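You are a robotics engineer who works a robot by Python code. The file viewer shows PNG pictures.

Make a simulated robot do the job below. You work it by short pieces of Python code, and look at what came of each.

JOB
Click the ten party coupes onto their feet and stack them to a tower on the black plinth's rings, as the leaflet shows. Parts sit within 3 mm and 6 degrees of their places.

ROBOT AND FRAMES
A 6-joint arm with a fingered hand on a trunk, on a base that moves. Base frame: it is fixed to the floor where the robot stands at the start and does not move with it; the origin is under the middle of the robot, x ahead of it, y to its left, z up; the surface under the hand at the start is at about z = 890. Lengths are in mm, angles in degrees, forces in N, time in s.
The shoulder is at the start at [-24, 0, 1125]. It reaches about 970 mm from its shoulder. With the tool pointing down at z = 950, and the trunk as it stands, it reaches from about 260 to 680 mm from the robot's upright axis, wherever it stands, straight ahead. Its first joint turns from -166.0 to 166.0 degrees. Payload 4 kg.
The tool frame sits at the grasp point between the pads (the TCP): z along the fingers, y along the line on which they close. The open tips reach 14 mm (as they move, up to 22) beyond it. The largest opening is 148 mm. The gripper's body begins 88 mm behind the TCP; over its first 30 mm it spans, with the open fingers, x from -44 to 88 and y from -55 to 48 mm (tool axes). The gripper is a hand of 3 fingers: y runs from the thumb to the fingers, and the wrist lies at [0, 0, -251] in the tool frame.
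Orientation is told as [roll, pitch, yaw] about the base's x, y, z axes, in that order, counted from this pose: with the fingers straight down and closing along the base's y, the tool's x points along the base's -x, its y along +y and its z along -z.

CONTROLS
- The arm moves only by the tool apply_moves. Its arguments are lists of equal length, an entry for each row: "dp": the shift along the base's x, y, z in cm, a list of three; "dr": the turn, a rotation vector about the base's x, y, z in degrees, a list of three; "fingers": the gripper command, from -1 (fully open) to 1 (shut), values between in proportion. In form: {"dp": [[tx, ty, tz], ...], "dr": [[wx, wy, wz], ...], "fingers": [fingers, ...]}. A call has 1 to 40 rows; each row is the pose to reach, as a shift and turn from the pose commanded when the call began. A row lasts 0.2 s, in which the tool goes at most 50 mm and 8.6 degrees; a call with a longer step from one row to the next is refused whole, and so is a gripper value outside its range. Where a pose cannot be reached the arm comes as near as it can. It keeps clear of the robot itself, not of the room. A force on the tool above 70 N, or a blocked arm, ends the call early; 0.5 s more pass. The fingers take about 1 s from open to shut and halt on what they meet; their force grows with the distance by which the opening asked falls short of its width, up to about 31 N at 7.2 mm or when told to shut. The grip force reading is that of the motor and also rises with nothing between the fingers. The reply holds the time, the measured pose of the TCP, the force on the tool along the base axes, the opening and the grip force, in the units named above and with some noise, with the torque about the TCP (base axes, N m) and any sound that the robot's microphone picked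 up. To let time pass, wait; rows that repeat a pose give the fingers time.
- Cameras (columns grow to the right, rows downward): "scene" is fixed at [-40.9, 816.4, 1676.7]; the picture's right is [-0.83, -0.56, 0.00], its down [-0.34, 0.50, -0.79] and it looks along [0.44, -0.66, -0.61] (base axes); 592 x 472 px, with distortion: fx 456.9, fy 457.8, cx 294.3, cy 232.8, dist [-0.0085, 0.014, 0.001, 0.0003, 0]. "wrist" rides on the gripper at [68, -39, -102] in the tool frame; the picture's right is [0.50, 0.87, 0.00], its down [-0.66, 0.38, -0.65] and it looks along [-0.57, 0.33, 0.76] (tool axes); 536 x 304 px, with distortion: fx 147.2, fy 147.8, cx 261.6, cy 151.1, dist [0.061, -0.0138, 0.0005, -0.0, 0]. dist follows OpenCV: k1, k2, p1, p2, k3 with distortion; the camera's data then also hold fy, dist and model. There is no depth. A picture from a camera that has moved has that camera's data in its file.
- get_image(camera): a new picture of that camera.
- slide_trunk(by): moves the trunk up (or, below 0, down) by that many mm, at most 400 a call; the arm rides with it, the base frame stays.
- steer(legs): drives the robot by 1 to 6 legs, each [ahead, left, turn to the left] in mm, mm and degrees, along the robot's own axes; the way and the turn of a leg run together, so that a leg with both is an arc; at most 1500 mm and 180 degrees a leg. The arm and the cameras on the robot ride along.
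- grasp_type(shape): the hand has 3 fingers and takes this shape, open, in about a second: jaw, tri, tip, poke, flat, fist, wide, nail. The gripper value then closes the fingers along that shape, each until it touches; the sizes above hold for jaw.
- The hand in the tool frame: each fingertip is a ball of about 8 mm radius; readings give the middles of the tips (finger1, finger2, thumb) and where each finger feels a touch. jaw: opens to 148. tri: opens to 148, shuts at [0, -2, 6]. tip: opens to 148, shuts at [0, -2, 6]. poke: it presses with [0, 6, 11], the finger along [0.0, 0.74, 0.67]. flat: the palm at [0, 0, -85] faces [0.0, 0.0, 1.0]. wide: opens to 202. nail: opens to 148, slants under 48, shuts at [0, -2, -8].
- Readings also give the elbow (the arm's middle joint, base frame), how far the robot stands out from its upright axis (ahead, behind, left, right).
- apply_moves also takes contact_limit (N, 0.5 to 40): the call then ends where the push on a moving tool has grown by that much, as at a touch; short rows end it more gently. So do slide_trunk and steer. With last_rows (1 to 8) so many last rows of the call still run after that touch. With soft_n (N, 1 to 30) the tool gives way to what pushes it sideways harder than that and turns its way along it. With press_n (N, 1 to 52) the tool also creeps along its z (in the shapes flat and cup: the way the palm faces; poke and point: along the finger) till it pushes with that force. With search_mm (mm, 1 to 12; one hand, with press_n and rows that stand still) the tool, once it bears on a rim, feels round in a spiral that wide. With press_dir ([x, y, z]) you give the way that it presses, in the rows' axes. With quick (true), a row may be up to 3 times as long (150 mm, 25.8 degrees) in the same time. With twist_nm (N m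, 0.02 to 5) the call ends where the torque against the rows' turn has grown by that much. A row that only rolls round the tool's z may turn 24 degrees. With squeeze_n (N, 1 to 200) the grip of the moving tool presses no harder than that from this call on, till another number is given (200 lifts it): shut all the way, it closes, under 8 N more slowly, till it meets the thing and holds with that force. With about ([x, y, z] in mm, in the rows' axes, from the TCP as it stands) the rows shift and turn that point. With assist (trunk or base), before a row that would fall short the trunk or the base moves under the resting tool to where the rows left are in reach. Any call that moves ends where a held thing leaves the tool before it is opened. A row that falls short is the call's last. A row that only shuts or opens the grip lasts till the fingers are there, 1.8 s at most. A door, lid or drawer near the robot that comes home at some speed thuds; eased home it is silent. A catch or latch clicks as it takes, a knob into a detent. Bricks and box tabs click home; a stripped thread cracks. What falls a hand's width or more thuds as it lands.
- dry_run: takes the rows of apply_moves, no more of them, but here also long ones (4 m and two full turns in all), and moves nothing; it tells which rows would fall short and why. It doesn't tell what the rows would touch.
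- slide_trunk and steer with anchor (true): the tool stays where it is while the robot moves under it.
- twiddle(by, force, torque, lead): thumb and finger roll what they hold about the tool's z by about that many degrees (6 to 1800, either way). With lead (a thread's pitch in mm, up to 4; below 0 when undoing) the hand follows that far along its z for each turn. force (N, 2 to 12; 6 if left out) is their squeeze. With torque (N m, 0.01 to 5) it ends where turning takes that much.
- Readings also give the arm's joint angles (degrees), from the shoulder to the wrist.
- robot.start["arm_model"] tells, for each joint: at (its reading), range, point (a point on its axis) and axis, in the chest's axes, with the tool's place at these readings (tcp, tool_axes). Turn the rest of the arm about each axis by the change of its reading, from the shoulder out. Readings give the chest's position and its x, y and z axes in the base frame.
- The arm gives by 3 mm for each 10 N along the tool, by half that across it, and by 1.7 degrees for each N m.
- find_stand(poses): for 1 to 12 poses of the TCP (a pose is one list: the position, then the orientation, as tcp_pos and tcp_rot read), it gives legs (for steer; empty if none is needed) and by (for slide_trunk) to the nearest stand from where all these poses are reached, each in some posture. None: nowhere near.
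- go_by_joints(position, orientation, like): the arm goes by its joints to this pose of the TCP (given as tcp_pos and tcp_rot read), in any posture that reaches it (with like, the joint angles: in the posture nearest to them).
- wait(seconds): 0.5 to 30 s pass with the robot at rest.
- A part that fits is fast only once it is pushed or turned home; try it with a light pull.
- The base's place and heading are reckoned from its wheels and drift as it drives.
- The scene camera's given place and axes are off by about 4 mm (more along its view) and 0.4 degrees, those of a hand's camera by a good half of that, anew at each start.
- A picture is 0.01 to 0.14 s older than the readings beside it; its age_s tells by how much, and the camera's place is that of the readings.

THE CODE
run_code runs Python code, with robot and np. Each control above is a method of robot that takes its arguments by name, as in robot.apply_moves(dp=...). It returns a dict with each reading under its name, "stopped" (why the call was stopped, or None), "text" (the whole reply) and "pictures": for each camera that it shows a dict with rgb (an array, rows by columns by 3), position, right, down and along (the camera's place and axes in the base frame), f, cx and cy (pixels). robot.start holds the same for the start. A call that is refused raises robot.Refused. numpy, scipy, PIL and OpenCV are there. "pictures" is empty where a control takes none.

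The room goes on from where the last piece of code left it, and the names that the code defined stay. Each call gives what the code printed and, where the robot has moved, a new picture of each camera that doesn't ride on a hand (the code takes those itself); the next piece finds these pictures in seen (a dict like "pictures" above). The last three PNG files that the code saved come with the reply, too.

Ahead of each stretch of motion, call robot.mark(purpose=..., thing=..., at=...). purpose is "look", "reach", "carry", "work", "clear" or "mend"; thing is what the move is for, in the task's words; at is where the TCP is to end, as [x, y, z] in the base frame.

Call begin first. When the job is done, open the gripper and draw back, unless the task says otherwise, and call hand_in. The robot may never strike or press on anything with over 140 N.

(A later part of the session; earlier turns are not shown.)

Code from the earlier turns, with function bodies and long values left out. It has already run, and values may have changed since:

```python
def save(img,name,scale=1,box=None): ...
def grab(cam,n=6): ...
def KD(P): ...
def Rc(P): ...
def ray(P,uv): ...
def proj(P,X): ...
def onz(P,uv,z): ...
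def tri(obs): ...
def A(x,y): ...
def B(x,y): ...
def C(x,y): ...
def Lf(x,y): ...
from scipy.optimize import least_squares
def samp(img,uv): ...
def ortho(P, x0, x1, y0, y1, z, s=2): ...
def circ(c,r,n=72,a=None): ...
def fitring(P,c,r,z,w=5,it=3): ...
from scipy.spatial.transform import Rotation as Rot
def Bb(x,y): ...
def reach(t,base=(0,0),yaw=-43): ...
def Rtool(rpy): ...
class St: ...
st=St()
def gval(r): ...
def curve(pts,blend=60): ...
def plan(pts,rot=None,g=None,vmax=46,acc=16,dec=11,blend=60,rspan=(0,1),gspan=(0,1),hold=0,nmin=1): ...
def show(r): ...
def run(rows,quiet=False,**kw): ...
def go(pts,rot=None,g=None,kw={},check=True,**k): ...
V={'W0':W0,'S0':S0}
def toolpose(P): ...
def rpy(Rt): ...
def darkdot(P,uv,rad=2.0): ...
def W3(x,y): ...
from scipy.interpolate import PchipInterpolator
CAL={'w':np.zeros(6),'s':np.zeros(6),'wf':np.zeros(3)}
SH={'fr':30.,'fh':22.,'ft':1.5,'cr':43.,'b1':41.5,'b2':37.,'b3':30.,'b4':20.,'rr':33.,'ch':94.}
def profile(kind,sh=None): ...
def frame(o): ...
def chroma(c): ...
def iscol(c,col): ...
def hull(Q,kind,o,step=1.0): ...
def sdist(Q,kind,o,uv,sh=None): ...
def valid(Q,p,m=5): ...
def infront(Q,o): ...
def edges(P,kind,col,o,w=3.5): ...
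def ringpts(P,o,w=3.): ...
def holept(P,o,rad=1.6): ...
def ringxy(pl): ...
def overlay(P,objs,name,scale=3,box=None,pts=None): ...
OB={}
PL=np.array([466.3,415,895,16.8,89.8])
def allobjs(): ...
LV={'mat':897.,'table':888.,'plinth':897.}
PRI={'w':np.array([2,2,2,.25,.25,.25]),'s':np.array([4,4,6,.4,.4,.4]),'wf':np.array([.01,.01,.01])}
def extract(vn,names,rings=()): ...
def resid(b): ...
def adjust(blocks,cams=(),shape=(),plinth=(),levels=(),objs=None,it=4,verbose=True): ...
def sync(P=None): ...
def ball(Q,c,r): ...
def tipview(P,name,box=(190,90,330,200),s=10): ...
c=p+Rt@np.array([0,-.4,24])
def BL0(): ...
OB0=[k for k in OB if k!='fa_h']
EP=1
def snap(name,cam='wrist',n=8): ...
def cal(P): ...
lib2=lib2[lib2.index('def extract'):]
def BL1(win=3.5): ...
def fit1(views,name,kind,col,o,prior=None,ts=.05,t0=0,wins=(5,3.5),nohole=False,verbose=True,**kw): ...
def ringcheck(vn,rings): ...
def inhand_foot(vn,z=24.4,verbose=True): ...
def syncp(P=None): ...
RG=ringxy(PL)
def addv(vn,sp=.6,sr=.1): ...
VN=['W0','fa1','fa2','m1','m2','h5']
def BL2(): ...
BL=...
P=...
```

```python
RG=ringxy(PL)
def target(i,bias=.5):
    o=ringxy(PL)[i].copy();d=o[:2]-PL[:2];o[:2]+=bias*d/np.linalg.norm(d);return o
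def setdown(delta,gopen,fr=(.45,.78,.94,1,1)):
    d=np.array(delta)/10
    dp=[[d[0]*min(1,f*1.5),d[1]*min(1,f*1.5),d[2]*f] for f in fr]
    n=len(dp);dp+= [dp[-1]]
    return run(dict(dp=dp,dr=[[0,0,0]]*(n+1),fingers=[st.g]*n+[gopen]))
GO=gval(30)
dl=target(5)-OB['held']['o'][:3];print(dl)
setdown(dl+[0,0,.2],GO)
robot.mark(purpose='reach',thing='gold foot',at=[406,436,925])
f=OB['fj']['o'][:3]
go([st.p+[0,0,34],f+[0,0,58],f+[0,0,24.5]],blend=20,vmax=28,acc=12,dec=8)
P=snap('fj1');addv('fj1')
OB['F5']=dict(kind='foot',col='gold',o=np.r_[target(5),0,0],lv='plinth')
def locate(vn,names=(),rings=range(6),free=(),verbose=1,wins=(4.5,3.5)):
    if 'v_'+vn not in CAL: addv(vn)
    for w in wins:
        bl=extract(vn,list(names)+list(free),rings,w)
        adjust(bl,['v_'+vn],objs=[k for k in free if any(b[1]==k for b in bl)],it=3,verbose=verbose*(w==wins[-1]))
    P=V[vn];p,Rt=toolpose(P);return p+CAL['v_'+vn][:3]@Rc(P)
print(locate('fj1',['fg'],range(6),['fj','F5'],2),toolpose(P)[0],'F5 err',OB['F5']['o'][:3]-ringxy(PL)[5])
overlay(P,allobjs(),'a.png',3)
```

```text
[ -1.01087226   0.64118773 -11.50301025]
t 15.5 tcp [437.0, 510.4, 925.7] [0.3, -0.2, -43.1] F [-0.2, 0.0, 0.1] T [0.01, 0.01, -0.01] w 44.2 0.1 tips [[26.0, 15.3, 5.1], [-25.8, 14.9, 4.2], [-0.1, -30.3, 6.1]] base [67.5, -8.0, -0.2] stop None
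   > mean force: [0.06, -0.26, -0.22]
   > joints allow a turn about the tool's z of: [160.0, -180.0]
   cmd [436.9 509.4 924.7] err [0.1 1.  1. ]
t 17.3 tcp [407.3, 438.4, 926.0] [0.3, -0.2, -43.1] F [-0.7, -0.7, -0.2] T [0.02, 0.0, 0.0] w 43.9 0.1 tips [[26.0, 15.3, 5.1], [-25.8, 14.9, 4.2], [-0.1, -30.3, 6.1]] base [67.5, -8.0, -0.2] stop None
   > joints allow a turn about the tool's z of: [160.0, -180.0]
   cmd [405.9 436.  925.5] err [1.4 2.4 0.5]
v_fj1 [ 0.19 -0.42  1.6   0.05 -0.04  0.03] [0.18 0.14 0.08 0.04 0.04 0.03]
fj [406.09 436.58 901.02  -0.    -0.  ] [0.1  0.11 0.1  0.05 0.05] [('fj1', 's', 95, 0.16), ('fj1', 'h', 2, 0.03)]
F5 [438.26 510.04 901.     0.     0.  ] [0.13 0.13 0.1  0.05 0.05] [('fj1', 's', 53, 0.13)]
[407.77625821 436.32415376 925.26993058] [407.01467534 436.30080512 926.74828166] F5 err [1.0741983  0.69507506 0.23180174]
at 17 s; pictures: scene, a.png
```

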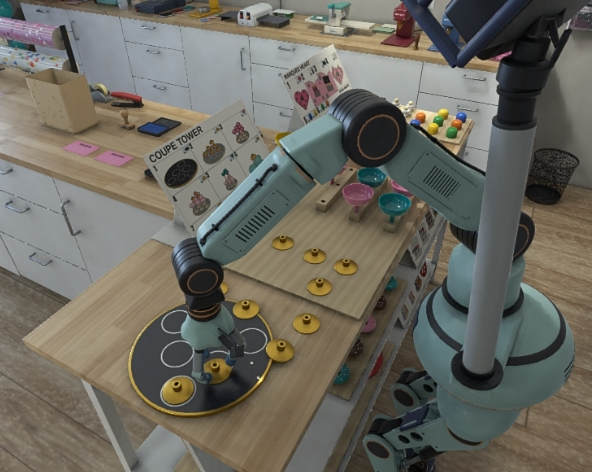

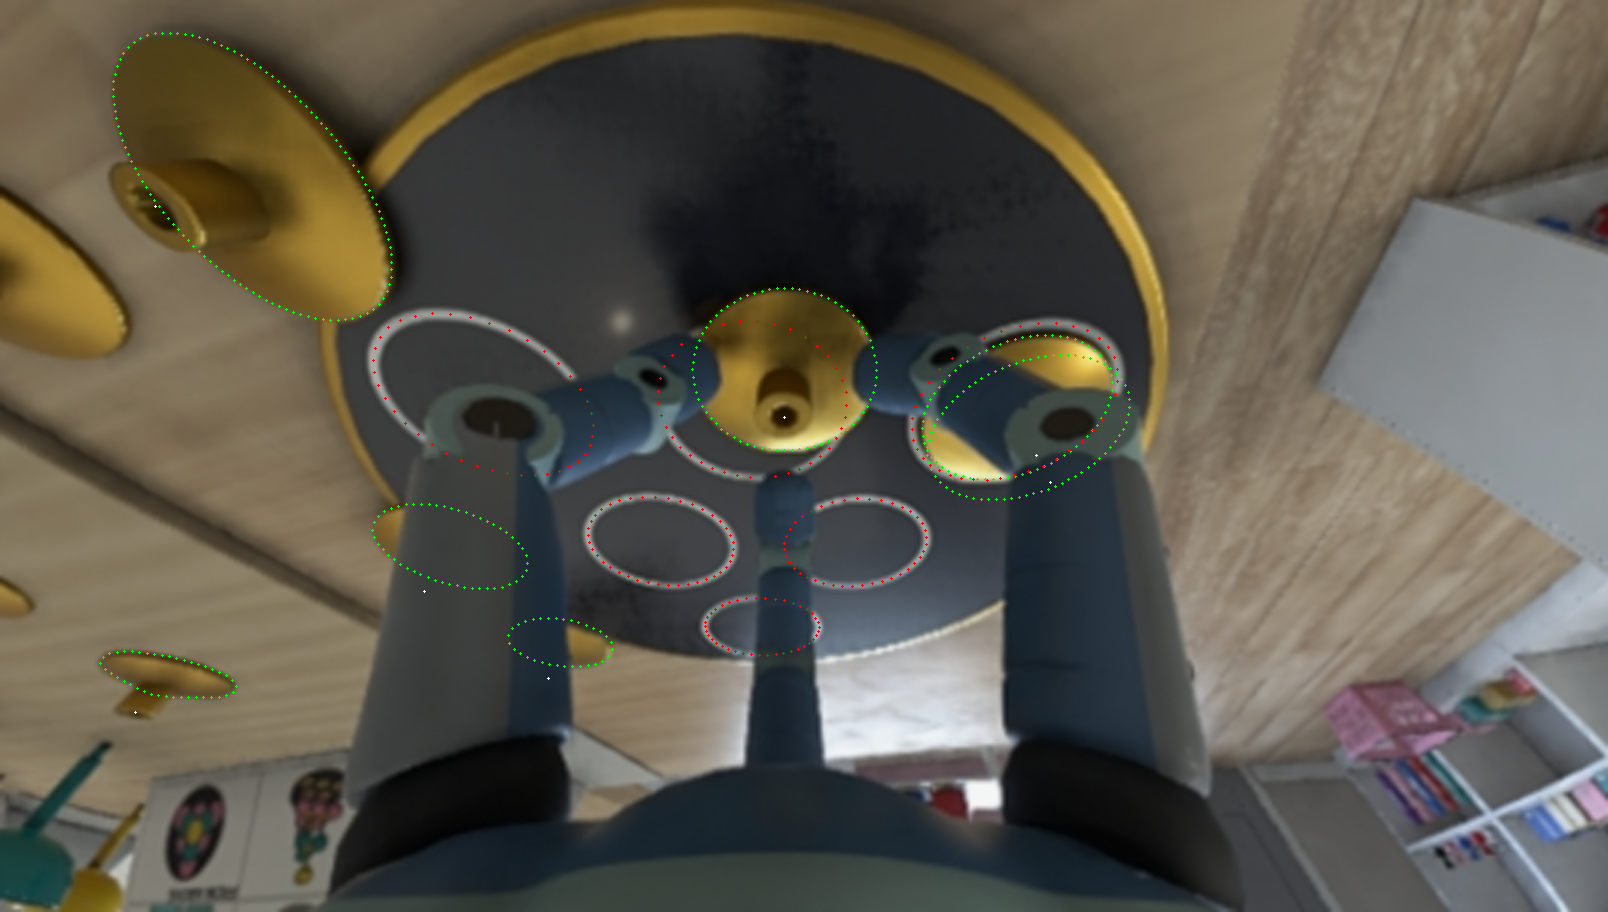

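```python
def profile(kind,sh=None):
    sh=sh or SH
    if kind=='foot': return np.array([sh['ft'],9.]),np.array([sh['fr'],9.])
    h=np.array([0,-9,-18,-26,-32.]);r=np.array([sh['cr'],sh['b1'],sh['b2'],sh['b3'],sh['b4']])
    hh=np.linspace(0,-32,33);return hh,PchipInterpolator(h[::-1],r[::-1])(hh)
V['fa3h']['name']='fa3h';OB['fa_h']['zs']=.3
VN.append('fj1')
def BL3(): return BL2()+extract('fj1',['fj','F5','fi','fd'],range(6))
for it in range(2):
    BL=BL3()
    SDs=adjust(BL,['w','s','e0']+['v_'+v for v in VN],('fr','fh','ft','cr','rr','ch'),range(5),('mat','table','plinth'),it=3,verbose=0)
print(CAL['w'].round(2),SH,PL.round(2),LV,OB['F5']['o'][:3]-ringxy(PL)[5],OB['fj']['o'])
def truep(vn): 
    P=V[vn];return toolpose(P)[0]+CAL['v_'+vn][:3]@Rc(P)
HL=[]
def note(vn):
    t=truep(vn);HL.append((vn,st.p.copy(),t,toolpose(V[vn])[0],np.array(V[vn]['read']['tcp_pos'])));print(vn,'cmd',st.p.round(1),'true-cmd',(t-st.p).round(2),'cam-cmd',(toolpose(V[vn])[0]-st.p).round(2),'rpy',rpy(toolpose(cal(V[vn]))[1]).round(2),rpy(toolpose(V[vn])[1]).round(2))
note('fj1')
def grip(sq=8,delta=(0,0,0)):
    d=(np.array(delta)/10).tolist()
    return run(dict(dp=[d],dr=[[0,0,0]],fingers=[1]),squeeze_n=sq)
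grip()
robot.mark(purpose='carry',thing='gold foot',at=[*target(4)[:2].round(0),925])
go([st.p+[0,0,7],np.r_[target(4)[:2],st.p[2]+7]],blend=6,acc=6,dec=5)
P=snap('h4');locate('h4',['fi'],verbose=0);note('h4');print(inhand_foot('h4'))
overlay(P,[('foot',OB['held']['o'])]+[('ring',o) for o in ringxy(PL)],'a.png',8,(180,70,340,200))
```

```text
[ 0.14 -0.91 -0.86 -0.28  0.02 -0.14] {'fr': np.float64(30.16299727458926), 'fh': np.float64(20.929607244445293), 'ft': np.float64(1.0122499087483017), 'cr': np.float64(42.784470972686584), 'b1': np.float64(41.1574688067517), 'b2': np.float64(37.77040660705308), 'b3': np.float64(31.70085790888237), 'b4': np.float64(23.084465701784765), 'rr': np.float64(32.71542706846463), 'ch': np.float64(92.98262896608078)} [465.63 410.55 900.42  16.2   89.09] {'mat': np.float64(901.4276169588987), 'table': np.float64(892.4096320292604), 'plinth': np.float64(900.6589451870884)} [0.92859072 0.57320628 0.20122564] [405.57009259 436.07438097 900.72361354  -0.00293992   0.00727685]
fj1 cmd [405.9 436.  925.5] true-cmd [ 1.46  0.1  -0.12] cam-cmd [1.13 0.26 1.25] rpy [  0.33  -0.51 -42.99] [  0.25  -0.23 -43.07]
t 19.1 tcp [407.3, 438.4, 926.1] [0.3, -0.2, -43.1] F [-0.2, -0.7, 0.5] T [0.02, 0.0, -0.03] w 11.3 8.5 tips [[11.3, 8.0, 5.8], [-13.3, 5.9, 5.9], [-0.5, -10.5, 5.1]] base [67.5, -8.0, -0.2] stop None
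   > mean force: [-0.01, -0.01, 0.12]
   > touch: [[6.9, 6.3, 6.4], [-8.1, 2.4, 5.9], [1.3, -5.9, 4.8]]
   > joints allow a turn about the tool's z of: [160.0, -180.0]
   cmd [405.9 436.  925.5] err [1.4 2.4 0.6]
t 20.3 tcp [415.2, 424.6, 933.1] [0.3, -0.2, -43.1] F [0.1, 0.5, -0.3] T [0.01, -0.02, -0.03] w 11.6 8.5 tips [[13.0, 7.2, 6.6], [-12.0, 6.9, 5.9], [-0.5, -10.5, 5.1]] base [67.5, -8.0, -0.2] stop None
   > touch: [[7.3, 5.6, 6.6], [-8.5, 4.7, 6.5], [0.0, -5.6, 4.4]]
   > joints allow a turn about the tool's z of: [160.0, -180.0]
   cmd [415.2 422.9 932.5] err [0.  1.7 0.6]
h4 cmd [415.2 422.9 932.5] true-cmd [ 0.6   0.6  -0.06] cam-cmd [0.86 1.17 0.09] rpy [  0.27  -0.56 -42.98] [  0.24  -0.11 -43.02]
held [417.23 425.31 908.14  -0.56  -0.57] [0.21 0.13 0.6  1.01 1.17] [('h4', 's', 62, 0.06)]
(array([  1.17193385,   1.20934889, -24.45827703]), array([-0.55897911, -0.56757357]))
at 20 s; pictures: scene, a.png
```

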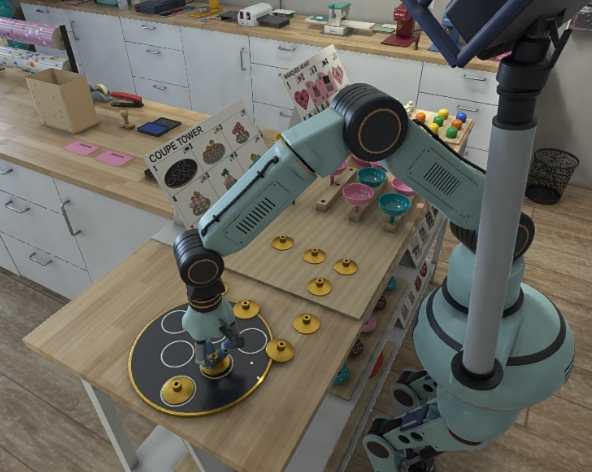

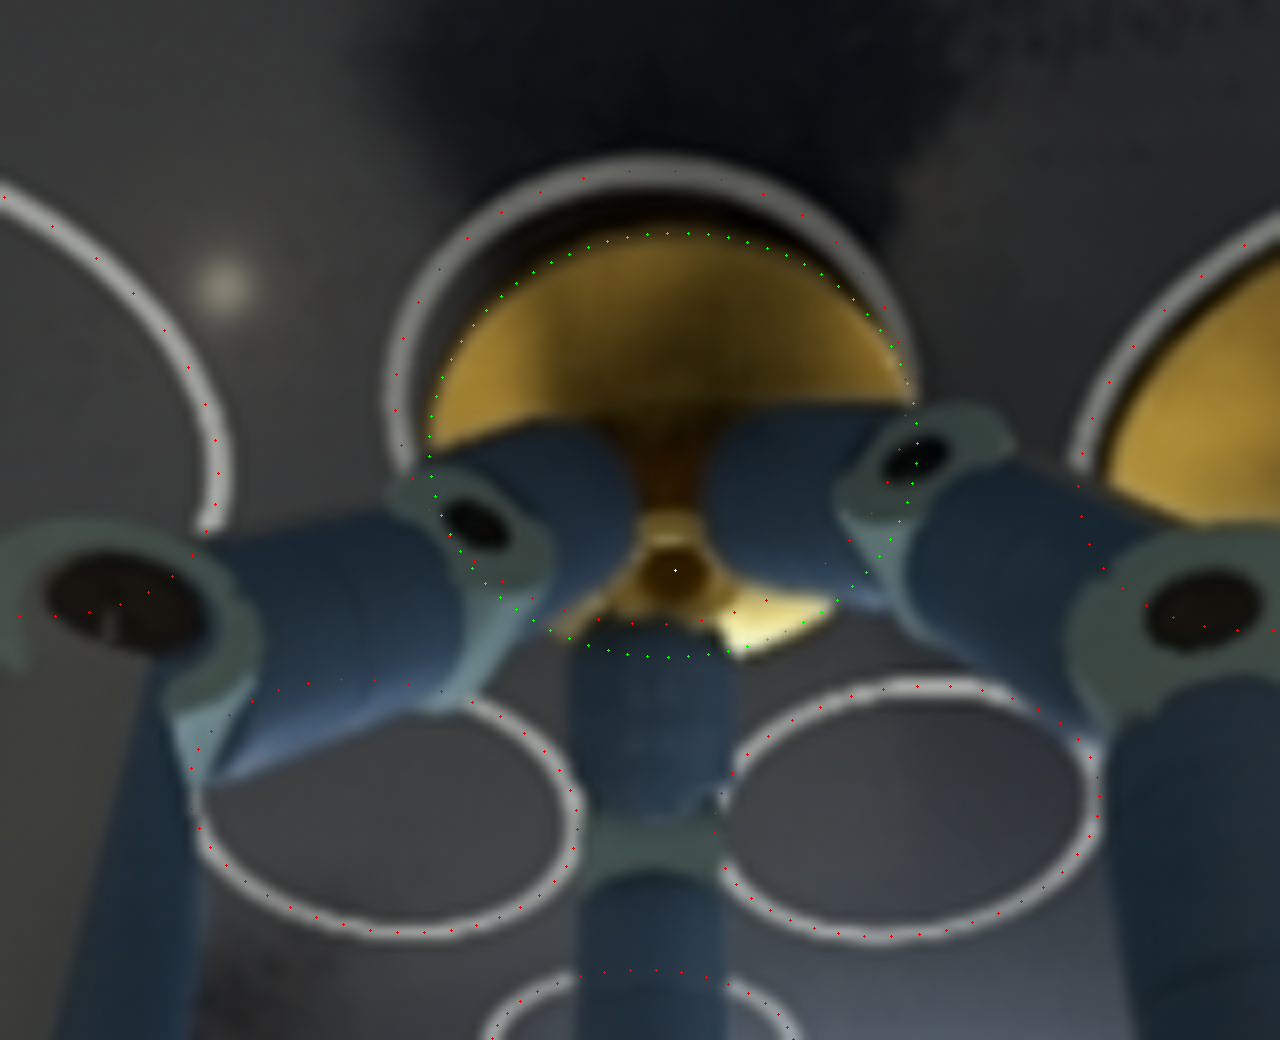

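```python
def lower(delta,fr=(.45,.78,.94,1),kw={},quiet=False):
    d=np.array(delta)/10
    dp=[[d[0]*min(1,f*1.5),d[1]*min(1,f*1.5),d[2]*f] for f in fr]
    return run(dict(dp=dp,dr=[[0,0,0]]*len(dp),fingers=[st.g]*len(dp)),quiet,**kw)
def release(g): return run(dict(dp=[[0,0,0]],dr=[[0,0,0]],fingers=[g]))
dl=target(4)-OB['held']['o'][:3]+[0,0,.4];print(dl)
lower(dl)
P=snap('d4');locate('d4',['fi'],verbose=0);note('d4');inhand_foot('d4');print('err',OB['held']['o'][:3]-target(4))
```

```text
[-2.03494007 -2.38010383 -7.31339625]
t 21.2 tcp [414.0, 421.8, 925.9] [0.3, -0.2, -43.1] F [-0.7, 0.0, -0.4] T [-0.03, -0.01, -0.02] w 11.7 7.9 tips [[13.0, 7.2, 6.6], [-12.2, 6.3, 5.3], [-0.5, -10.5, 5.1]] base [67.5, -8.0, -0.2] stop None
   > touch: [[6.7, 6.3, 5.3], [-6.5, 4.7, 5.1], [0.0, -6.1, 5.5]]
   > joints allow a turn about the tool's z of: [160.0, -180.0]
   cmd [413.2 420.6 925.2] err [0.8 1.2 0.7]
d4 cmd [413.2 420.6 925.2] true-cmd [0.72 1.2  0.13] cam-cmd [ 1.37  1.76 -0.11] rpy [  0.25  -0.58 -43.  ] [  0.21  -0.2  -43.05]
held [415.31 423.74 900.62   0.02  -0.71] [0.23 0.15 0.61 1.04 1.11] [('d4', 's', 80, 0.07)]
err [0.11913005 0.80302035 0.19767234]
at 21 s; pictures: scene
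```

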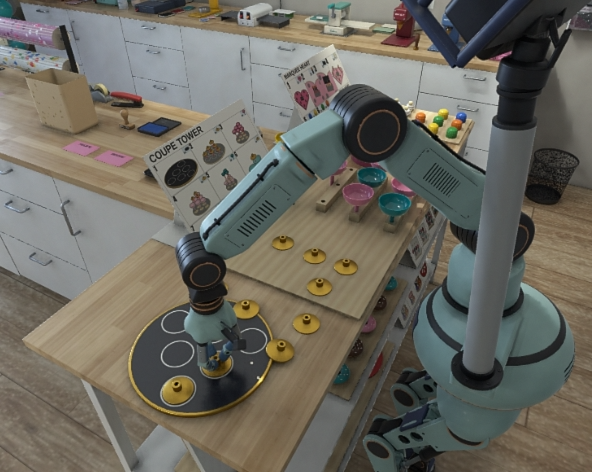

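```python
OB['F4']=dict(kind='foot',col='gold',o=np.r_[OB['held']['o'][:3],0,0],lv='plinth');del OB['fj'];OB0=[k for k in OB0 if k!='fj']
st.R=Rot.from_euler('xyz',[.25,-.18,-43.05],degrees=True)
st.p=st.p+[.9,.6,0]
robot.mark(purpose='clear',thing='gold foot',at=(st.p+[0,0,30]).round(0).tolist())
release(GO)
o=OB['fi']['o'];F=frame(o);ax=F[:,2]
rot=(Rot.from_matrix(F)*Rot.from_euler('z',-43,degrees=True)).as_euler('xyz',degrees=True);print(rot)
tp=o[:3]+ax*24.5
robot.mark(purpose='reach',thing='gold foot',at=tp.round(0).tolist())
go([st.p+[0,0,38],tp+ax*40,tp],rot=rot,rspan=(.2,.8),blend=25,vmax=34,acc=12,dec=8)
P=snap('fi1');locate('fi1',['ff','F4','F5','fg'],free=['fi'],verbose=2);note('fi1')
p,Rt=toolpose(P);print('in tool',Rt.T@(OB['fi']['o'][:3]-truep('fi1')))
OB.pop('held')
overlay(P,allobjs(),'a.png',3)
```

```text
t 22.4 tcp [414.0, 421.8, 926.1] [0.3, -0.2, -43.1] F [0.8, -0.7, -0.4] T [-0.01, -0.01, 0.01] w 43.4 0.0 tips [[25.5, 15.5, 6.0], [-26.3, 15.1, 5.7], [0.3, -30.6, 5.9]] base [67.5, -8.0, -0.2] stop None
   > mean force: [-0.04, 0.04, -0.28]
   > joints allow a turn about the tool's z of: [160.0, -180.0]
   cmd [414.1 421.2 925.2] err [-0.1  0.6  0.9]
[  9.59283318  -2.75210794 -43.23097172]
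t 24.7 tcp [326.4, 319.1, 922.8] [9.5, -2.7, -43.3] F [0.5, 0.2, -0.1] T [0.0, 0.02, -0.01] w 43.4 0.1 tips [[25.5, 15.5, 6.0], [-26.3, 15.1, 5.7], [0.3, -30.6, 5.9]] base [67.5, -8.0, -0.2] stop None
   > joints allow a turn about the tool's z of: [140.0, -200.0]
   cmd [325.  319.5 922. ] err [ 1.4 -0.4  0.8]
v_fi1 [ 0.54 -0.23  0.95 -0.15 -0.05  0.05] [0.19 0.14 0.1  0.04 0.04 0.02]
fi [327.92 322.71 899.55   6.95  -7.75] [0.25 0.14 0.32 0.34 0.46] [('fi1', 's', 95, 0.08), ('fi1', 'h', 2, 0.04)]
fi1 cmd [325.  319.5 922. ] true-cmd [ 0.65 -0.44  0.44] cam-cmd [-0.03 -0.94  1.18] rpy [  9.58  -2.93 -43.3 ] [  9.43  -2.51 -43.28]
in tool [ 1.8637982   0.39651839 23.17137514]
at 25 s; pictures: scene, a.png
```

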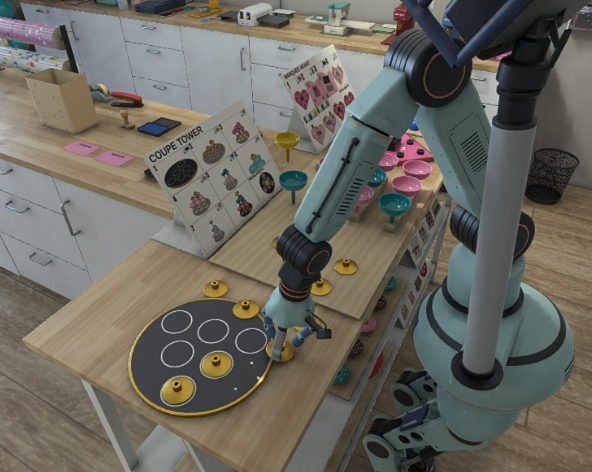

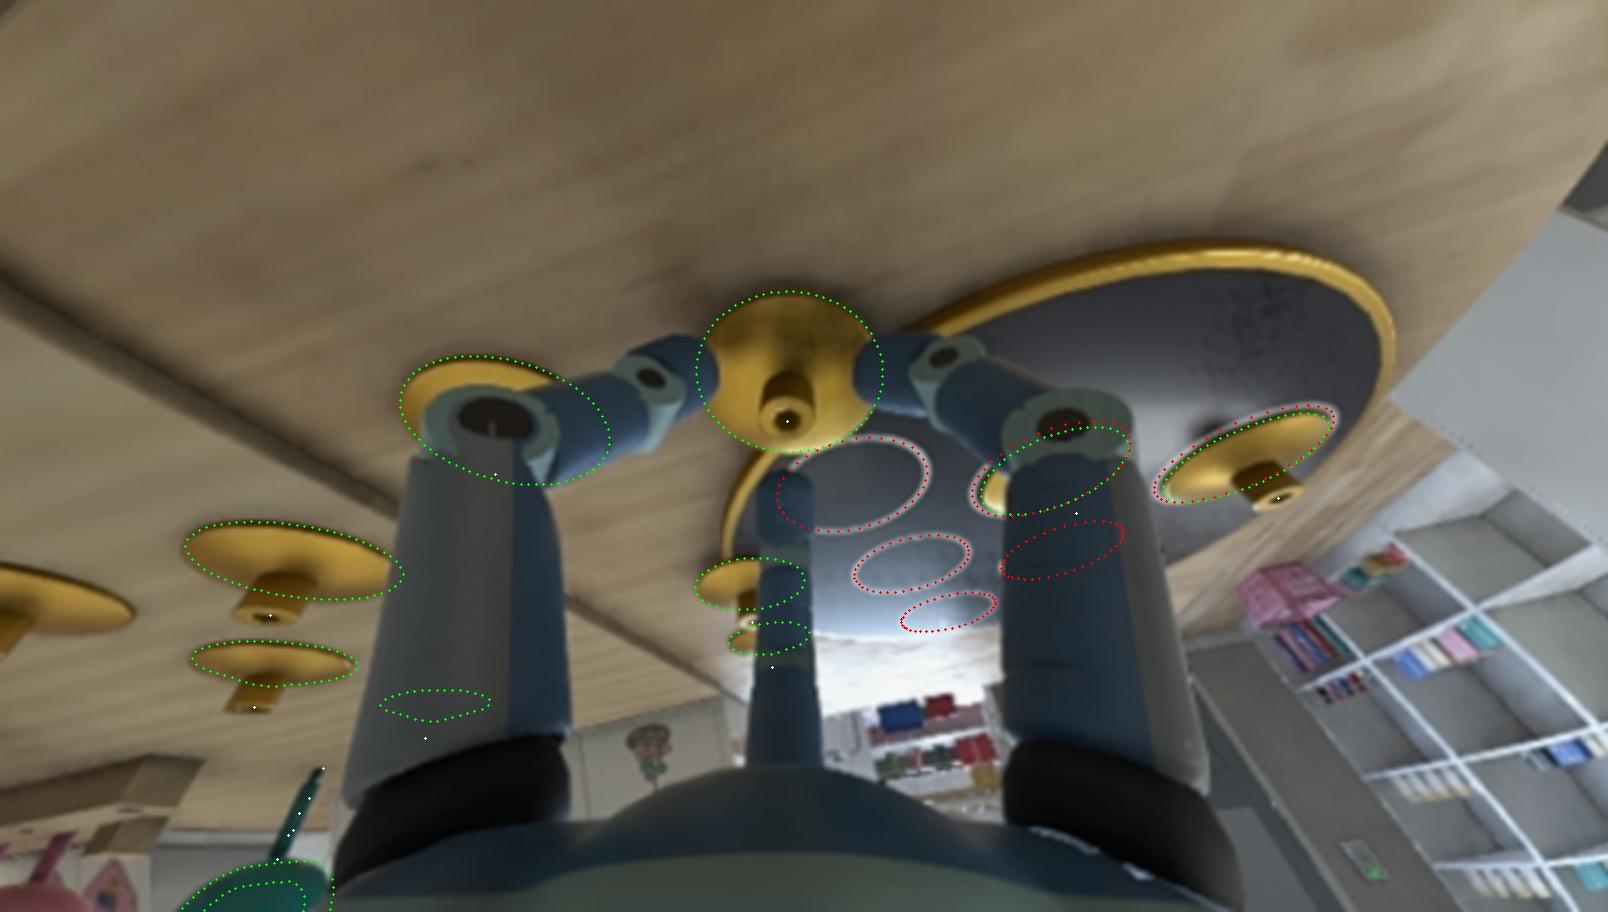

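```python
def feet_on(excl=()): return [k for k,v in OB.items() if v['kind']=='foot' and k not in excl and k not in('held','fa','fa_h') and not v.get('gone')]
def pick_foot(name,via,yaw=-43,ref=None):
    o=OB[name]['o'];tp=o[:3]+[0,0,24.3]
    robot.mark(purpose='reach',thing='gold foot',at=tp.round(0).tolist())
    go(via+[tp],rot=yaw,g=GO,blend=[30]+[60]*(len(via)-2)+[30] if len(via)>1 else 30,dec=8,acc=13,rspan=(.1,.85))
    vn=name+'_g';P=snap(vn);locate(vn,feet_on([name]) if ref is None else ref,free=[name],verbose=0);note(vn)
    d=OB[name]['o'][:3]+[0,0,24.3]-truep(vn);print('offset',d.round(2),OB[name]['o'].round(2))
    assert np.abs(d).max()<5
    return d
def hover_foot(vn,tgt,via,yaw=-43,h=8,ref=None,rspan=(.15,.8)):
    robot.mark(purpose='carry',thing='gold foot',at=(tgt+[0,0,24.3]).round(0).tolist())
    go(via+[tgt+[0,0,24.3+h]],rot=yaw,rspan=rspan,blend=[25]+[60]*(len(via)-2)+[25] if len(via)>1 else 25,dec=8,acc=12)
    P=snap(vn);locate(vn,feet_on() if ref is None else ref,verbose=0);note(vn);print(inhand_foot(vn))
    return tgt-OB['held']['o'][:3]
def put_foot(name,dl,tgt,lv='plinth'):
    assert np.abs(dl[:2]).max()<6 and -14<dl[2]<-3,dl
    setdown(dl*[1.1,1.1,1]+[0,0,.3],GO,fr=(.45,.78,.94,1))
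    OB[name]=dict(kind='foot',col='gold',o=np.r_[tgt,0,0],lv=lv);OB.pop('held')
grip(delta=Rt@[1.3,.3,-1.0]);OB['fi']['gone']=True
t=target(2)
dl=hover_foot('h2',t,[st.p+ax*22,t+[0,0,50]]);print(dl)
overlay(V['h2'],[('foot',OB['held']['o'])]+[('ring',o) for o in ringxy(PL)],'a.png',6,(150,60,370,210))
put_foot('F2',dl,t)
```

```text
t 25.4 tcp [324.2, 321.1, 924.8] [9.6, -2.7, -43.3] F [-0.3, -0.3, 0.3] T [-0.03, -0.01, 0.0] w 29.1 0.1 tips [[20.1, 12.1, 6.0], [-19.8, 12.6, 6.3], [0.4, -22.0, 6.2]] base [67.5, -8.0, -0.2] stop None
   > joints allow a turn about the tool's z of: [140.0, -200.0]
   cmd [324.1 320.5 922.9] err [0.1 0.6 1.9]
t 27.4 tcp [394.7, 337.5, 933.7] [0.2, -0.2, -43.0] F [0.1, 0.1, 0.0] T [0.03, 0.01, 0.01] w 11.5 7.8 tips [[10.5, 5.9, 6.2], [-11.7, 6.8, 5.0], [0.2, -13.1, 5.5]] base [67.5, -8.0, -0.2] stop None
   > touch: [[6.2, 1.9, 6.6], [-7.1, 5.1, 7.6], [0.4, -7.1, 6.6]]
   > joints allow a turn about the tool's z of: [160.0, -170.0]
   cmd [394.1 335.9 932.7] err [0.6 1.6 1. ]
h2 cmd [394.1 335.9 932.7] true-cmd [ 0.04 -0.07  0.42] cam-cmd [-0.54  0.01  1.15] rpy [  0.28  -0.54 -43.02] [  0.22  -0.1  -42.98]
held [395.21 335.9  908.75   0.81  -2.33] [0.22 0.15 0.61 1.1  1.15] [('h2', 's', 80, 0.09)]
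(array([  1.66921407,  -0.04129089, -25.12930428]), array([ 0.80794906, -2.33138587]))
[-1.12789459  0.03362242 -8.324286  ]
t 29.3 tcp [392.6, 336.6, 926.2] [0.2, -0.2, -43.0] F [0.4, -0.5, -0.9] T [0.0, -0.02, -0.01] w 44.1 0.1 tips [[26.1, 14.7, 6.0], [-25.9, 14.5, 6.7], [-0.2, -30.1, 5.9]] base [67.5, -8.0, -0.2] stop None
   > joints allow a turn about the tool's z of: [160.0, -170.0]
   cmd [392.8 336.  924.7] err [-0.2  0.6  1.5]
at 29 s; pictures: scene, a.png
```

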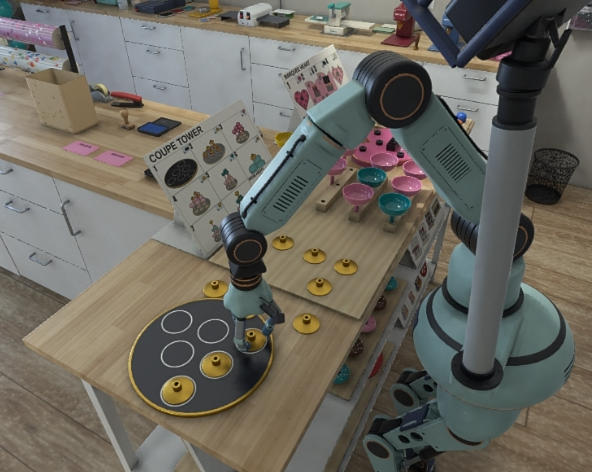

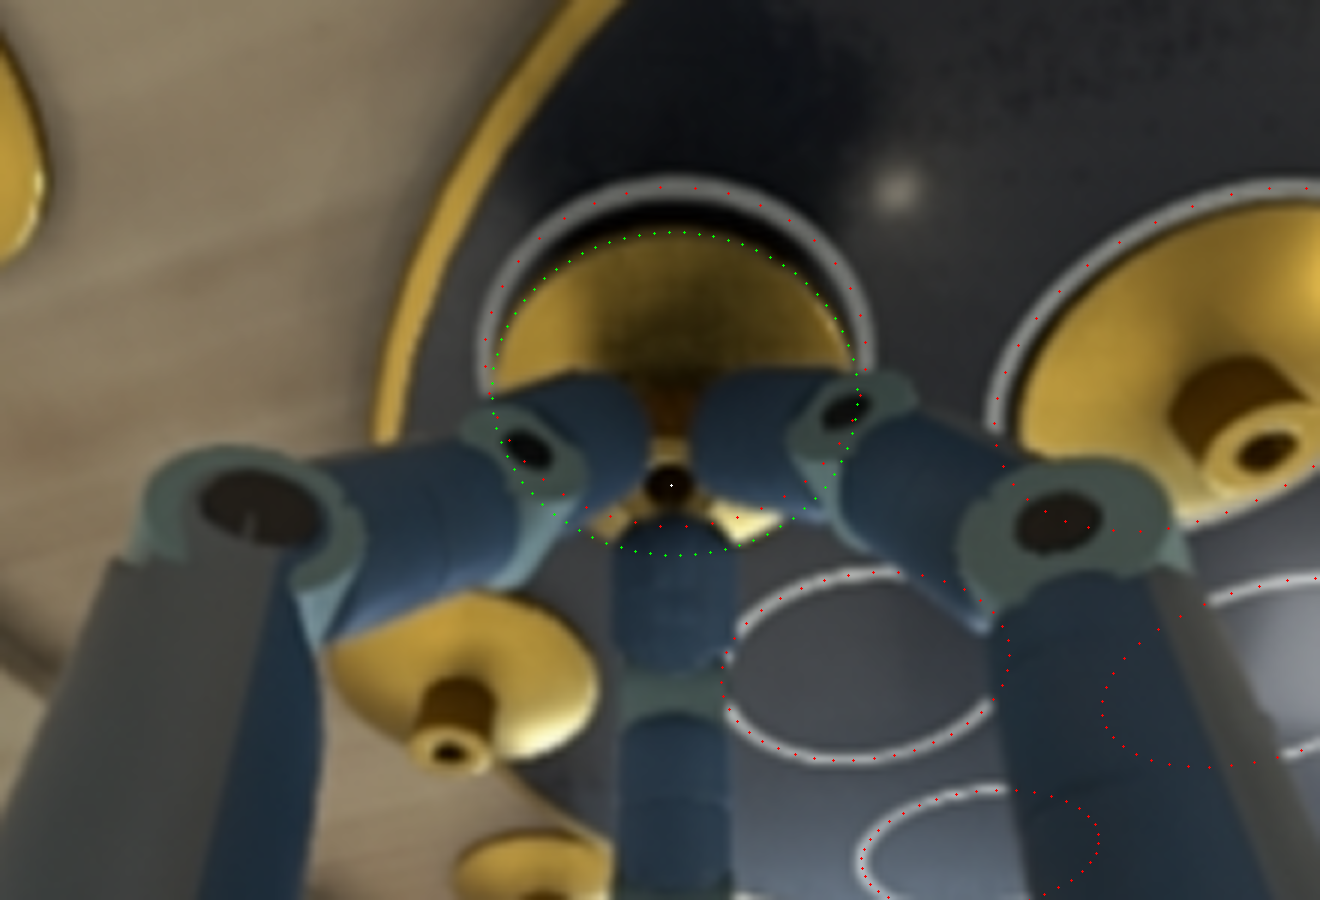

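```python
d=pick_foot('fg',[st.p+[0,0,34],OB['fg']['o'][:3]+[0,0,58]])
overlay(V['fg_g'],[('foot',OB[k]['o']) for k in feet_on()]+[('ring',o) for o in ringxy(PL)],'a.png',3)
```

```text
t 31.2 tcp [458.2, 271.9, 926.8] [-0.2, -0.1, -43.0] F [0.4, 0.2, -0.6] T [-0.01, 0.0, 0.0] w 44.1 0.1 tips [[26.1, 14.7, 6.0], [-25.9, 14.5, 6.7], [-0.2, -30.1, 5.9]] base [67.5, -8.0, -0.2] stop None
   > joints allow a turn about the tool's z of: [180.0, -160.0]
   cmd [459.  271.7 925.4] err [-0.8  0.2  1.4]
fg_g cmd [459.  271.7 925.4] true-cmd [-0.82 -0.1   0.44] cam-cmd [-1.7  -0.17  1.22] rpy [ -0.14  -0.18 -42.95] [ -0.14   0.12 -43.06]
offset [ 1.13  0.84 -0.87] [459.29 272.43 900.7    0.4    0.21]
at 31 s; pictures: scene, a.png
```

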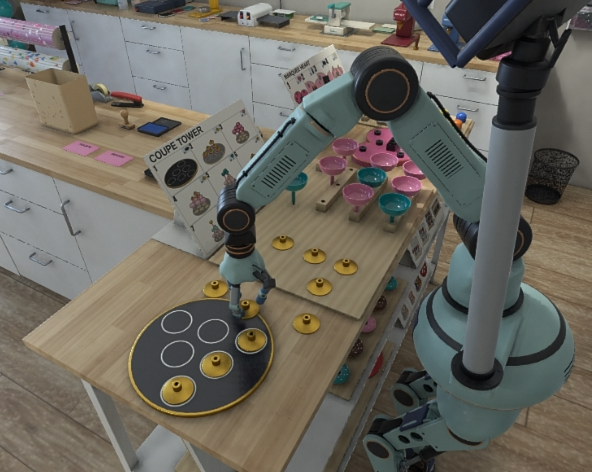

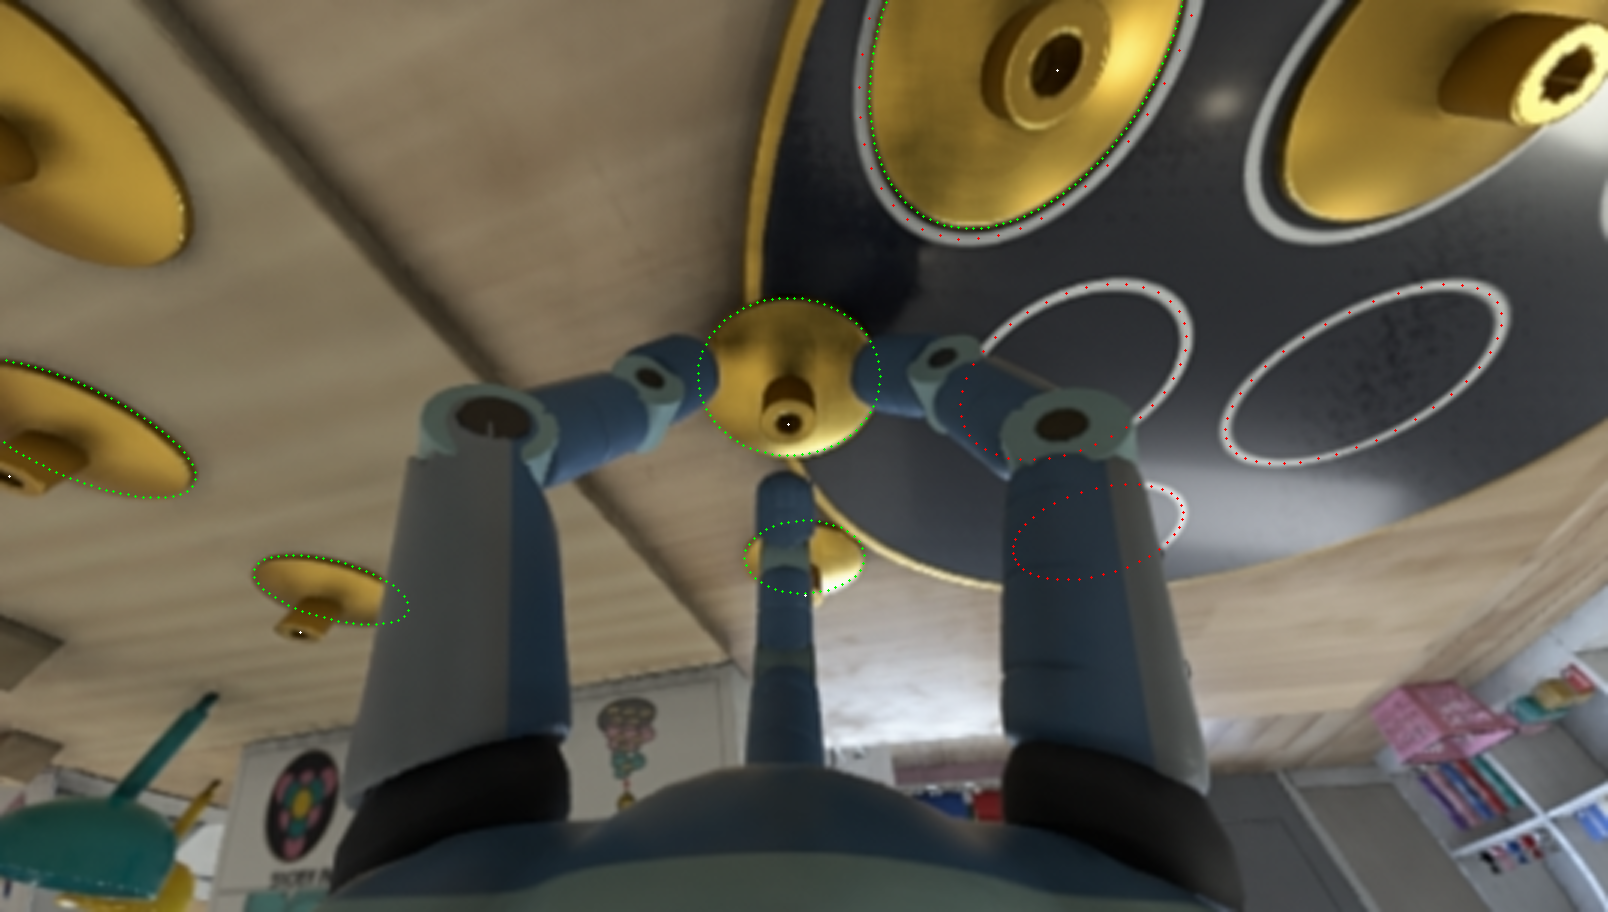

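```python
def grip(sq=8,delta=None):
    if delta is None or np.linalg.norm(delta)<.8: return run(dict(dp=[[0,0,0]],dr=[[0,0,0]],fingers=[1]),squeeze_n=sq)
    d=(np.array(delta)/10).tolist()
    return run(dict(dp=[d,d],dr=[[0,0,0]]*2,fingers=[min(st.g+.08,1),1]),squeeze_n=sq)
grip(delta=d*[1,1,.5]);OB['fg']['gone']=True
t=target(1)
dl=hover_foot('h1',t,[st.p+[0,0,26],t+[0,0,50]]);print(dl)
put_foot('F1',dl,t)
d=pick_foot('fh',[st.p+[0,0,34],OB['fh']['o'][:3]+[0,0,62]])
grip(delta=d*[1,1,.5]);OB['fh']['gone']=True
t=target(0)
dl=hover_foot('h0',t,[st.p+[0,0,40],t+[0,0,56]]);print(dl)
overlay(V['h0'],[('foot',OB['held']['o'])]+[('ring',o) for o in ringxy(PL)],'a.png',3)
put_foot('F0',dl,t)
```

```text
t 33.4 tcp [459.2, 273.9, 925.0] [-0.1, -0.1, -43.0] F [-0.5, 0.5, 0.5] T [0.0, 0.01, 0.04] w 14.3 7.9 tips [[11.2, 7.7, 5.5], [-13.1, 5.8, 5.1], [-0.4, -12.7, 4.9]] base [67.5, -8.0, -0.2] stop None
   > touch: [[5.5, 4.6, 4.2], [-8.2, 2.0, 4.9], [1.3, -8.1, 4.9]]
   > joints allow a turn about the tool's z of: [180.0, -160.0]
   cmd [460.1 272.5 925. ] err [-0.9  1.4  0. ]
t 35.1 tcp [479.0, 361.9, 933.9] [-0.1, 0.0, -43.2] F [-0.1, 0.1, -1.3] T [-0.03, -0.01, 0.0] w 13.8 8.5 tips [[12.2, 5.8, 4.6], [-11.9, 7.3, 5.4], [-0.4, -12.7, 4.9]] base [67.5, -8.0, -0.2] stop None
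   > touch: [[5.8, 5.4, 5.1], [-8.0, 3.6, 4.1], [1.4, -8.2, 4.9]]
   > joints allow a turn about the tool's z of: [170.0, -170.0]
   cmd [480.1 360.7 932.7] err [-1.1  1.2  1.2]
h1 cmd [480.1 360.7 932.7] true-cmd [-0.74  0.26 -0.02] cam-cmd [-0.66  1.42  0.33] rpy [ -0.05  -0.39 -42.96] [ -0.2    0.09 -43.  ]
held [480.48 361.29 908.46  -0.18  -1.  ] [0.22 0.15 0.61 1.09 1.11] [('h1', 's', 79, 0.07)]
(array([  1.00903326,  -0.79921189, -24.60075801]), array([-0.17846491, -0.99910383]))
[-0.35045325 -0.6240904  -8.03277274]
t 37.0 tcp [480.3, 360.2, 925.7] [-0.1, 0.0, -43.0] F [-0.9, -0.4, 0.5] T [0.02, -0.02, 0.02] w 45.6 0.1 tips [[24.4, 15.7, 4.9], [-26.1, 15.4, 5.3], [0.1, -30.2, 5.4]] base [67.5, -8.0, -0.2] stop None
   > joints allow a turn about the tool's z of: [170.0, -170.0]
   cmd [479.7 360.  925. ] err [0.6 0.2 0.7]
t 39.2 tcp [564.6, 258.5, 917.2] [-0.2, 0.0, -43.0] F [-0.2, -0.6, 0.1] T [0.01, -0.02, -0.02] w 46.0 0.1 tips [[25.3, 15.0, 5.0], [-26.1, 15.4, 5.3], [0.1, -30.2, 5.4]] base [67.5, -8.0, -0.2] stop None
   > joints allow a turn about the tool's z of: [190.0, -150.0]
   cmd [565.7 256.4 916.6] err [-1.1  2.1  0.6]
fh_g cmd [565.7 256.4 916.6] true-cmd [-1.64  0.45 -0.05] cam-cmd [-2.11  1.85  0.61] rpy [ -0.08  -0.24 -43.04] [ -0.16   0.03 -43.06]
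offset [ 2.69 -1.05  0.16] [566.74 255.85 892.45  -0.01   0.  ]
t 41.3 tcp [566.4, 257.2, 916.6] [-0.1, 0.0, -43.0] F [-0.3, -0.6, 0.0] T [0.02, 0.01, 0.0] w 11.6 8.4 tips [[10.6, 7.2, 4.9], [-11.5, 5.2, 6.2], [-0.3, -13.1, 5.2]] base [67.5, -8.0, -0.2] stop None
   > touch: [[7.1, 3.4, 4.8], [-6.2, 3.9, 6.1], [-0.3, -7.2, 5.2]]
   > joints allow a turn about the tool's z of: [190.0, -150.0]
   cmd [568.4 255.4 916.7] err [-2.   1.8 -0.1]
t 43.4 tcp [566.0, 386.8, 932.6] [-0.1, 0.0, -43.1] F [0.2, -0.8, 0.9] T [0.0, 0.03, -0.03] w 11.7 8.3 tips [[10.6, 6.6, 4.7], [-10.6, 6.5, 4.7], [-0.3, -13.1, 5.2]] base [67.5, -8.0, -0.2] stop None
   > touch: [[7.0, 2.5, 5.5], [-5.1, 4.2, 5.2], [-0.1, -7.0, 5.0]]
   > joints allow a turn about the tool's z of: [180.0, -160.0]
   cmd [566.  385.9 932.7] err [-0.   0.9 -0.1]
h0 cmd [566.  385.9 932.7] true-cmd [-0.27 -0.42 -0.88] cam-cmd [-0.81  0.18 -0.51] rpy [ -0.01  -0.27 -43.06] [ -0.2    0.04 -43.05]
held [566.06 386.25 907.74   0.27  -0.32] [0.22 0.15 0.61 1.04 1.1 ] [('h0', 's', 81, 0.08)]
(array([  0.85081933,   0.17411175, -24.47207466]), array([ 0.27138989, -0.31610503]))
[-0.03676723 -0.35748062 -7.31775181]
t 45.3 tcp [565.4, 385.9, 925.8] [0.0, 0.0, -43.1] F [-0.1, -0.7, 0.7] T [-0.02, 0.02, 0.01] w 44.2 0.0 tips [[26.7, 15.0, 6.1], [-25.8, 15.3, 5.4], [0.2, -29.9, 6.5]] base [67.5, -8.0, -0.2] stop None
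   > joints allow a turn about the tool's z of: [180.0, -160.0]
   cmd [566.  385.5 925.7] err [-0.6  0.4  0.1]
at 45 s; pictures: scene, a.png
```

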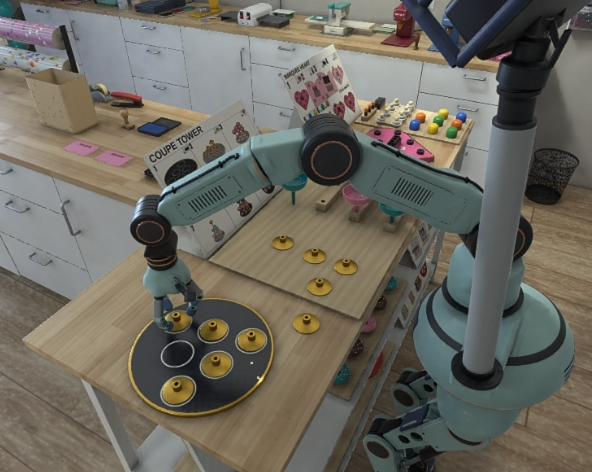

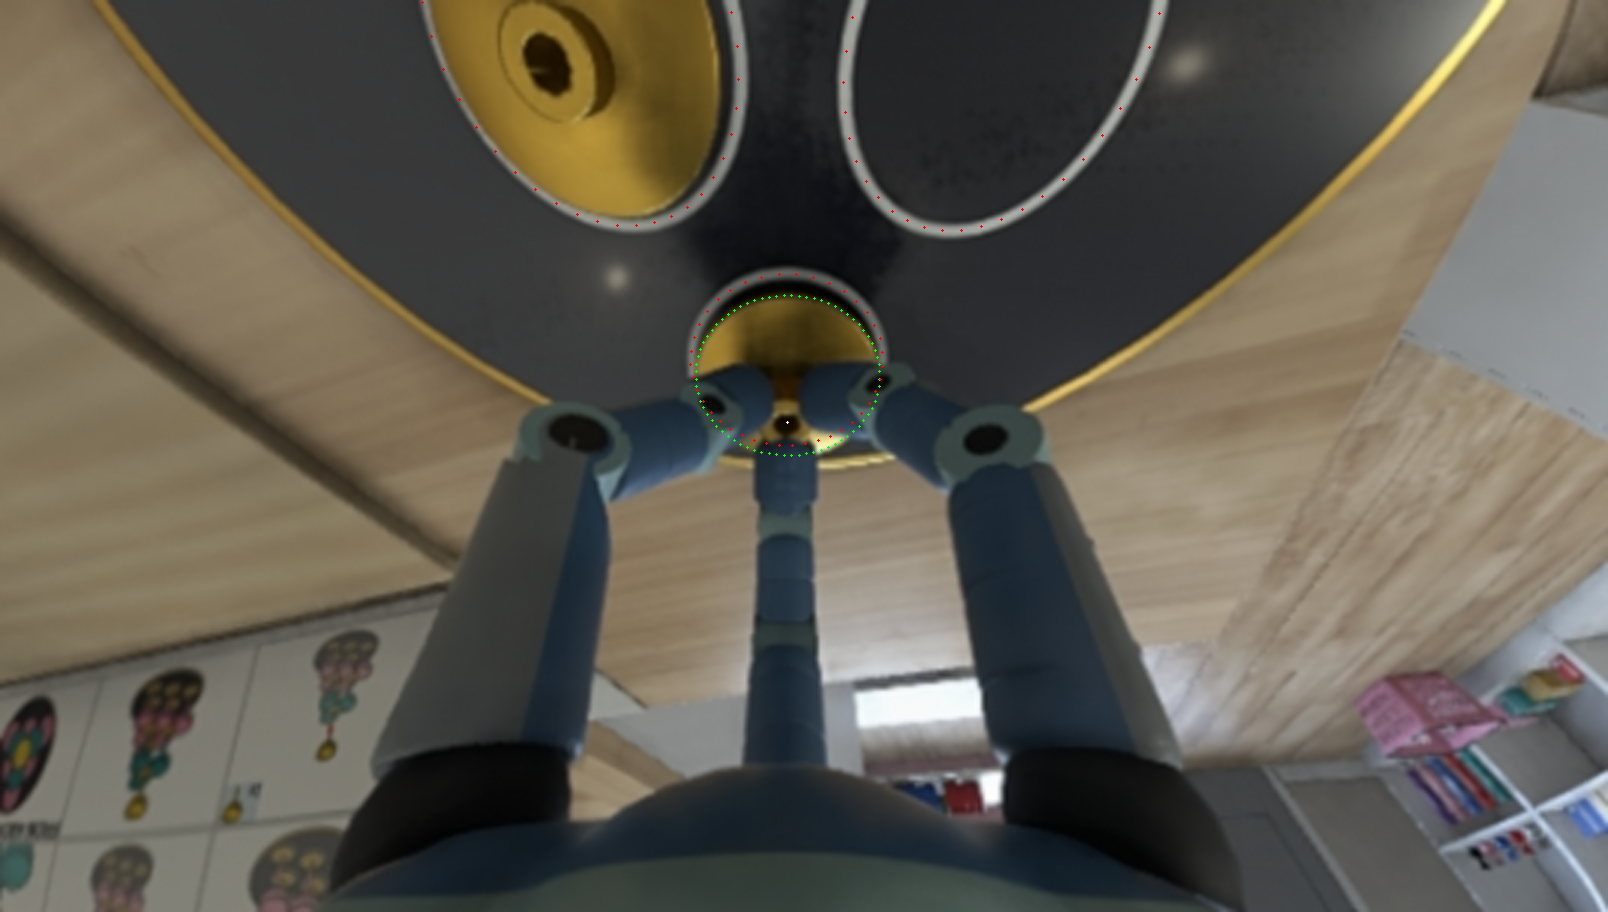

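```python
d=pick_foot('ff',[st.p+[0,0,38],OB['ff']['o'][:3]+[0,0,70]])
grip(delta=d*[1,1,.5]);OB['ff']['gone']=True
t=target(3)
dl=hover_foot('h3',t,[st.p+[0,0,56],t+[0,0,72]]);print(dl)
overlay(V['h3'],[('foot',OB['held']['o'])]+[('ring',o) for o in ringxy(PL)],'a.png',3)
put_foot('F3',dl,t)
save(V['h3']['rgb'],'b.png',8,(0,190,200,304))
```

```text
t 48.2 tcp [325.1, 226.0, 916.9] [-0.1, 0.0, -43.1] F [-0.4, 0.2, 0.2] T [-0.01, -0.01, -0.02] w 44.2 0.1 tips [[26.7, 15.0, 6.1], [-25.8, 15.3, 5.4], [0.2, -29.9, 6.5]] base [67.5, -8.0, -0.2] stop None
   > joints allow a turn about the tool's z of: [170.0, -170.0]
   cmd [324.2 226.6 916.8] err [ 0.9 -0.6  0.1]
ff_g cmd [324.2 226.6 916.8] true-cmd [ 0.16 -0.81 -1.33] cam-cmd [-0.55 -0.92 -0.53] rpy [ -0.15  -0.37 -42.96] [ -0.38   0.08 -43.11]
offset [0.5  0.88 1.32] [324.82 226.69 892.47  -0.01   0.  ]
t 50.1 tcp [324.5, 228.3, 917.5] [0.0, 0.0, -43.0] F [-0.8, 0.6, 0.3] T [-0.01, 0.03, 0.01] w 11.6 5.4 tips [[12.4, 6.5, 5.5], [-11.6, 6.8, 5.3], [-0.3, -12.8, 5.9]] base [67.5, -8.0, -0.2] stop None
   > touch: [[7.1, 4.3, 6.1], [-6.6, 5.1, 6.5], [0.2, -6.3, 6.3]]
   > joints allow a turn about the tool's z of: [170.0, -170.0]
   cmd [324.7 227.5 917.4] err [-0.2  0.8  0.1]
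t 53.0 tcp [500.1, 448.7, 933.0] [0.1, -0.1, -43.1] F [0.6, -0.2, -0.4] T [0.0, -0.01, 0.01] w 10.6 5.3 tips [[12.8, 7.3, 5.0], [-11.6, 6.8, 5.3], [-0.3, -11.0, 5.0]] base [67.5, -8.0, -0.2] stop None
   > touch: [[7.2, 4.8, 5.3], [-7.1, 4.3, 6.1], [-0.4, -6.3, 6.3]]
   > joints allow a turn about the tool's z of: [170.0, -170.0]
   cmd [501.6 448.  932.7] err [-1.5  0.7  0.3]
h3 cmd [501.6 448.  932.7] true-cmd [ 0.19 -1.36 -0.53] cam-cmd [-0.99 -0.5  -0.52] rpy [  0.07   0.02 -42.91] [ -0.03  -0.1  -43.12]
held [502.11 449.43 907.53  -0.13  -1.03] [0.22 0.14 0.61 1.08 1.12] [('h3', 's', 80, 0.06)]
(array([  1.51829822,   1.89717869, -24.67312282]), array([-0.13360138, -1.03387216]))
[-0.52775242 -1.39479498 -7.10697356]
t 54.9 tcp [502.0, 446.9, 926.7] [0.1, -0.1, -43.0] F [0.0, 0.1, 0.6] T [-0.01, -0.02, 0.03] w 42.9 0.0 tips [[26.2, 14.9, 5.5], [-27.2, 15.2, 5.8], [-0.2, -29.5, 6.2]] base [67.5, -8.0, -0.2] stop None
   > joints allow a turn about the tool's z of: [170.0, -170.0]
   cmd [501.  446.5 925.9] err [1.  0.4 0.8]
at 55 s; pictures: scene, a.png, b.png
```

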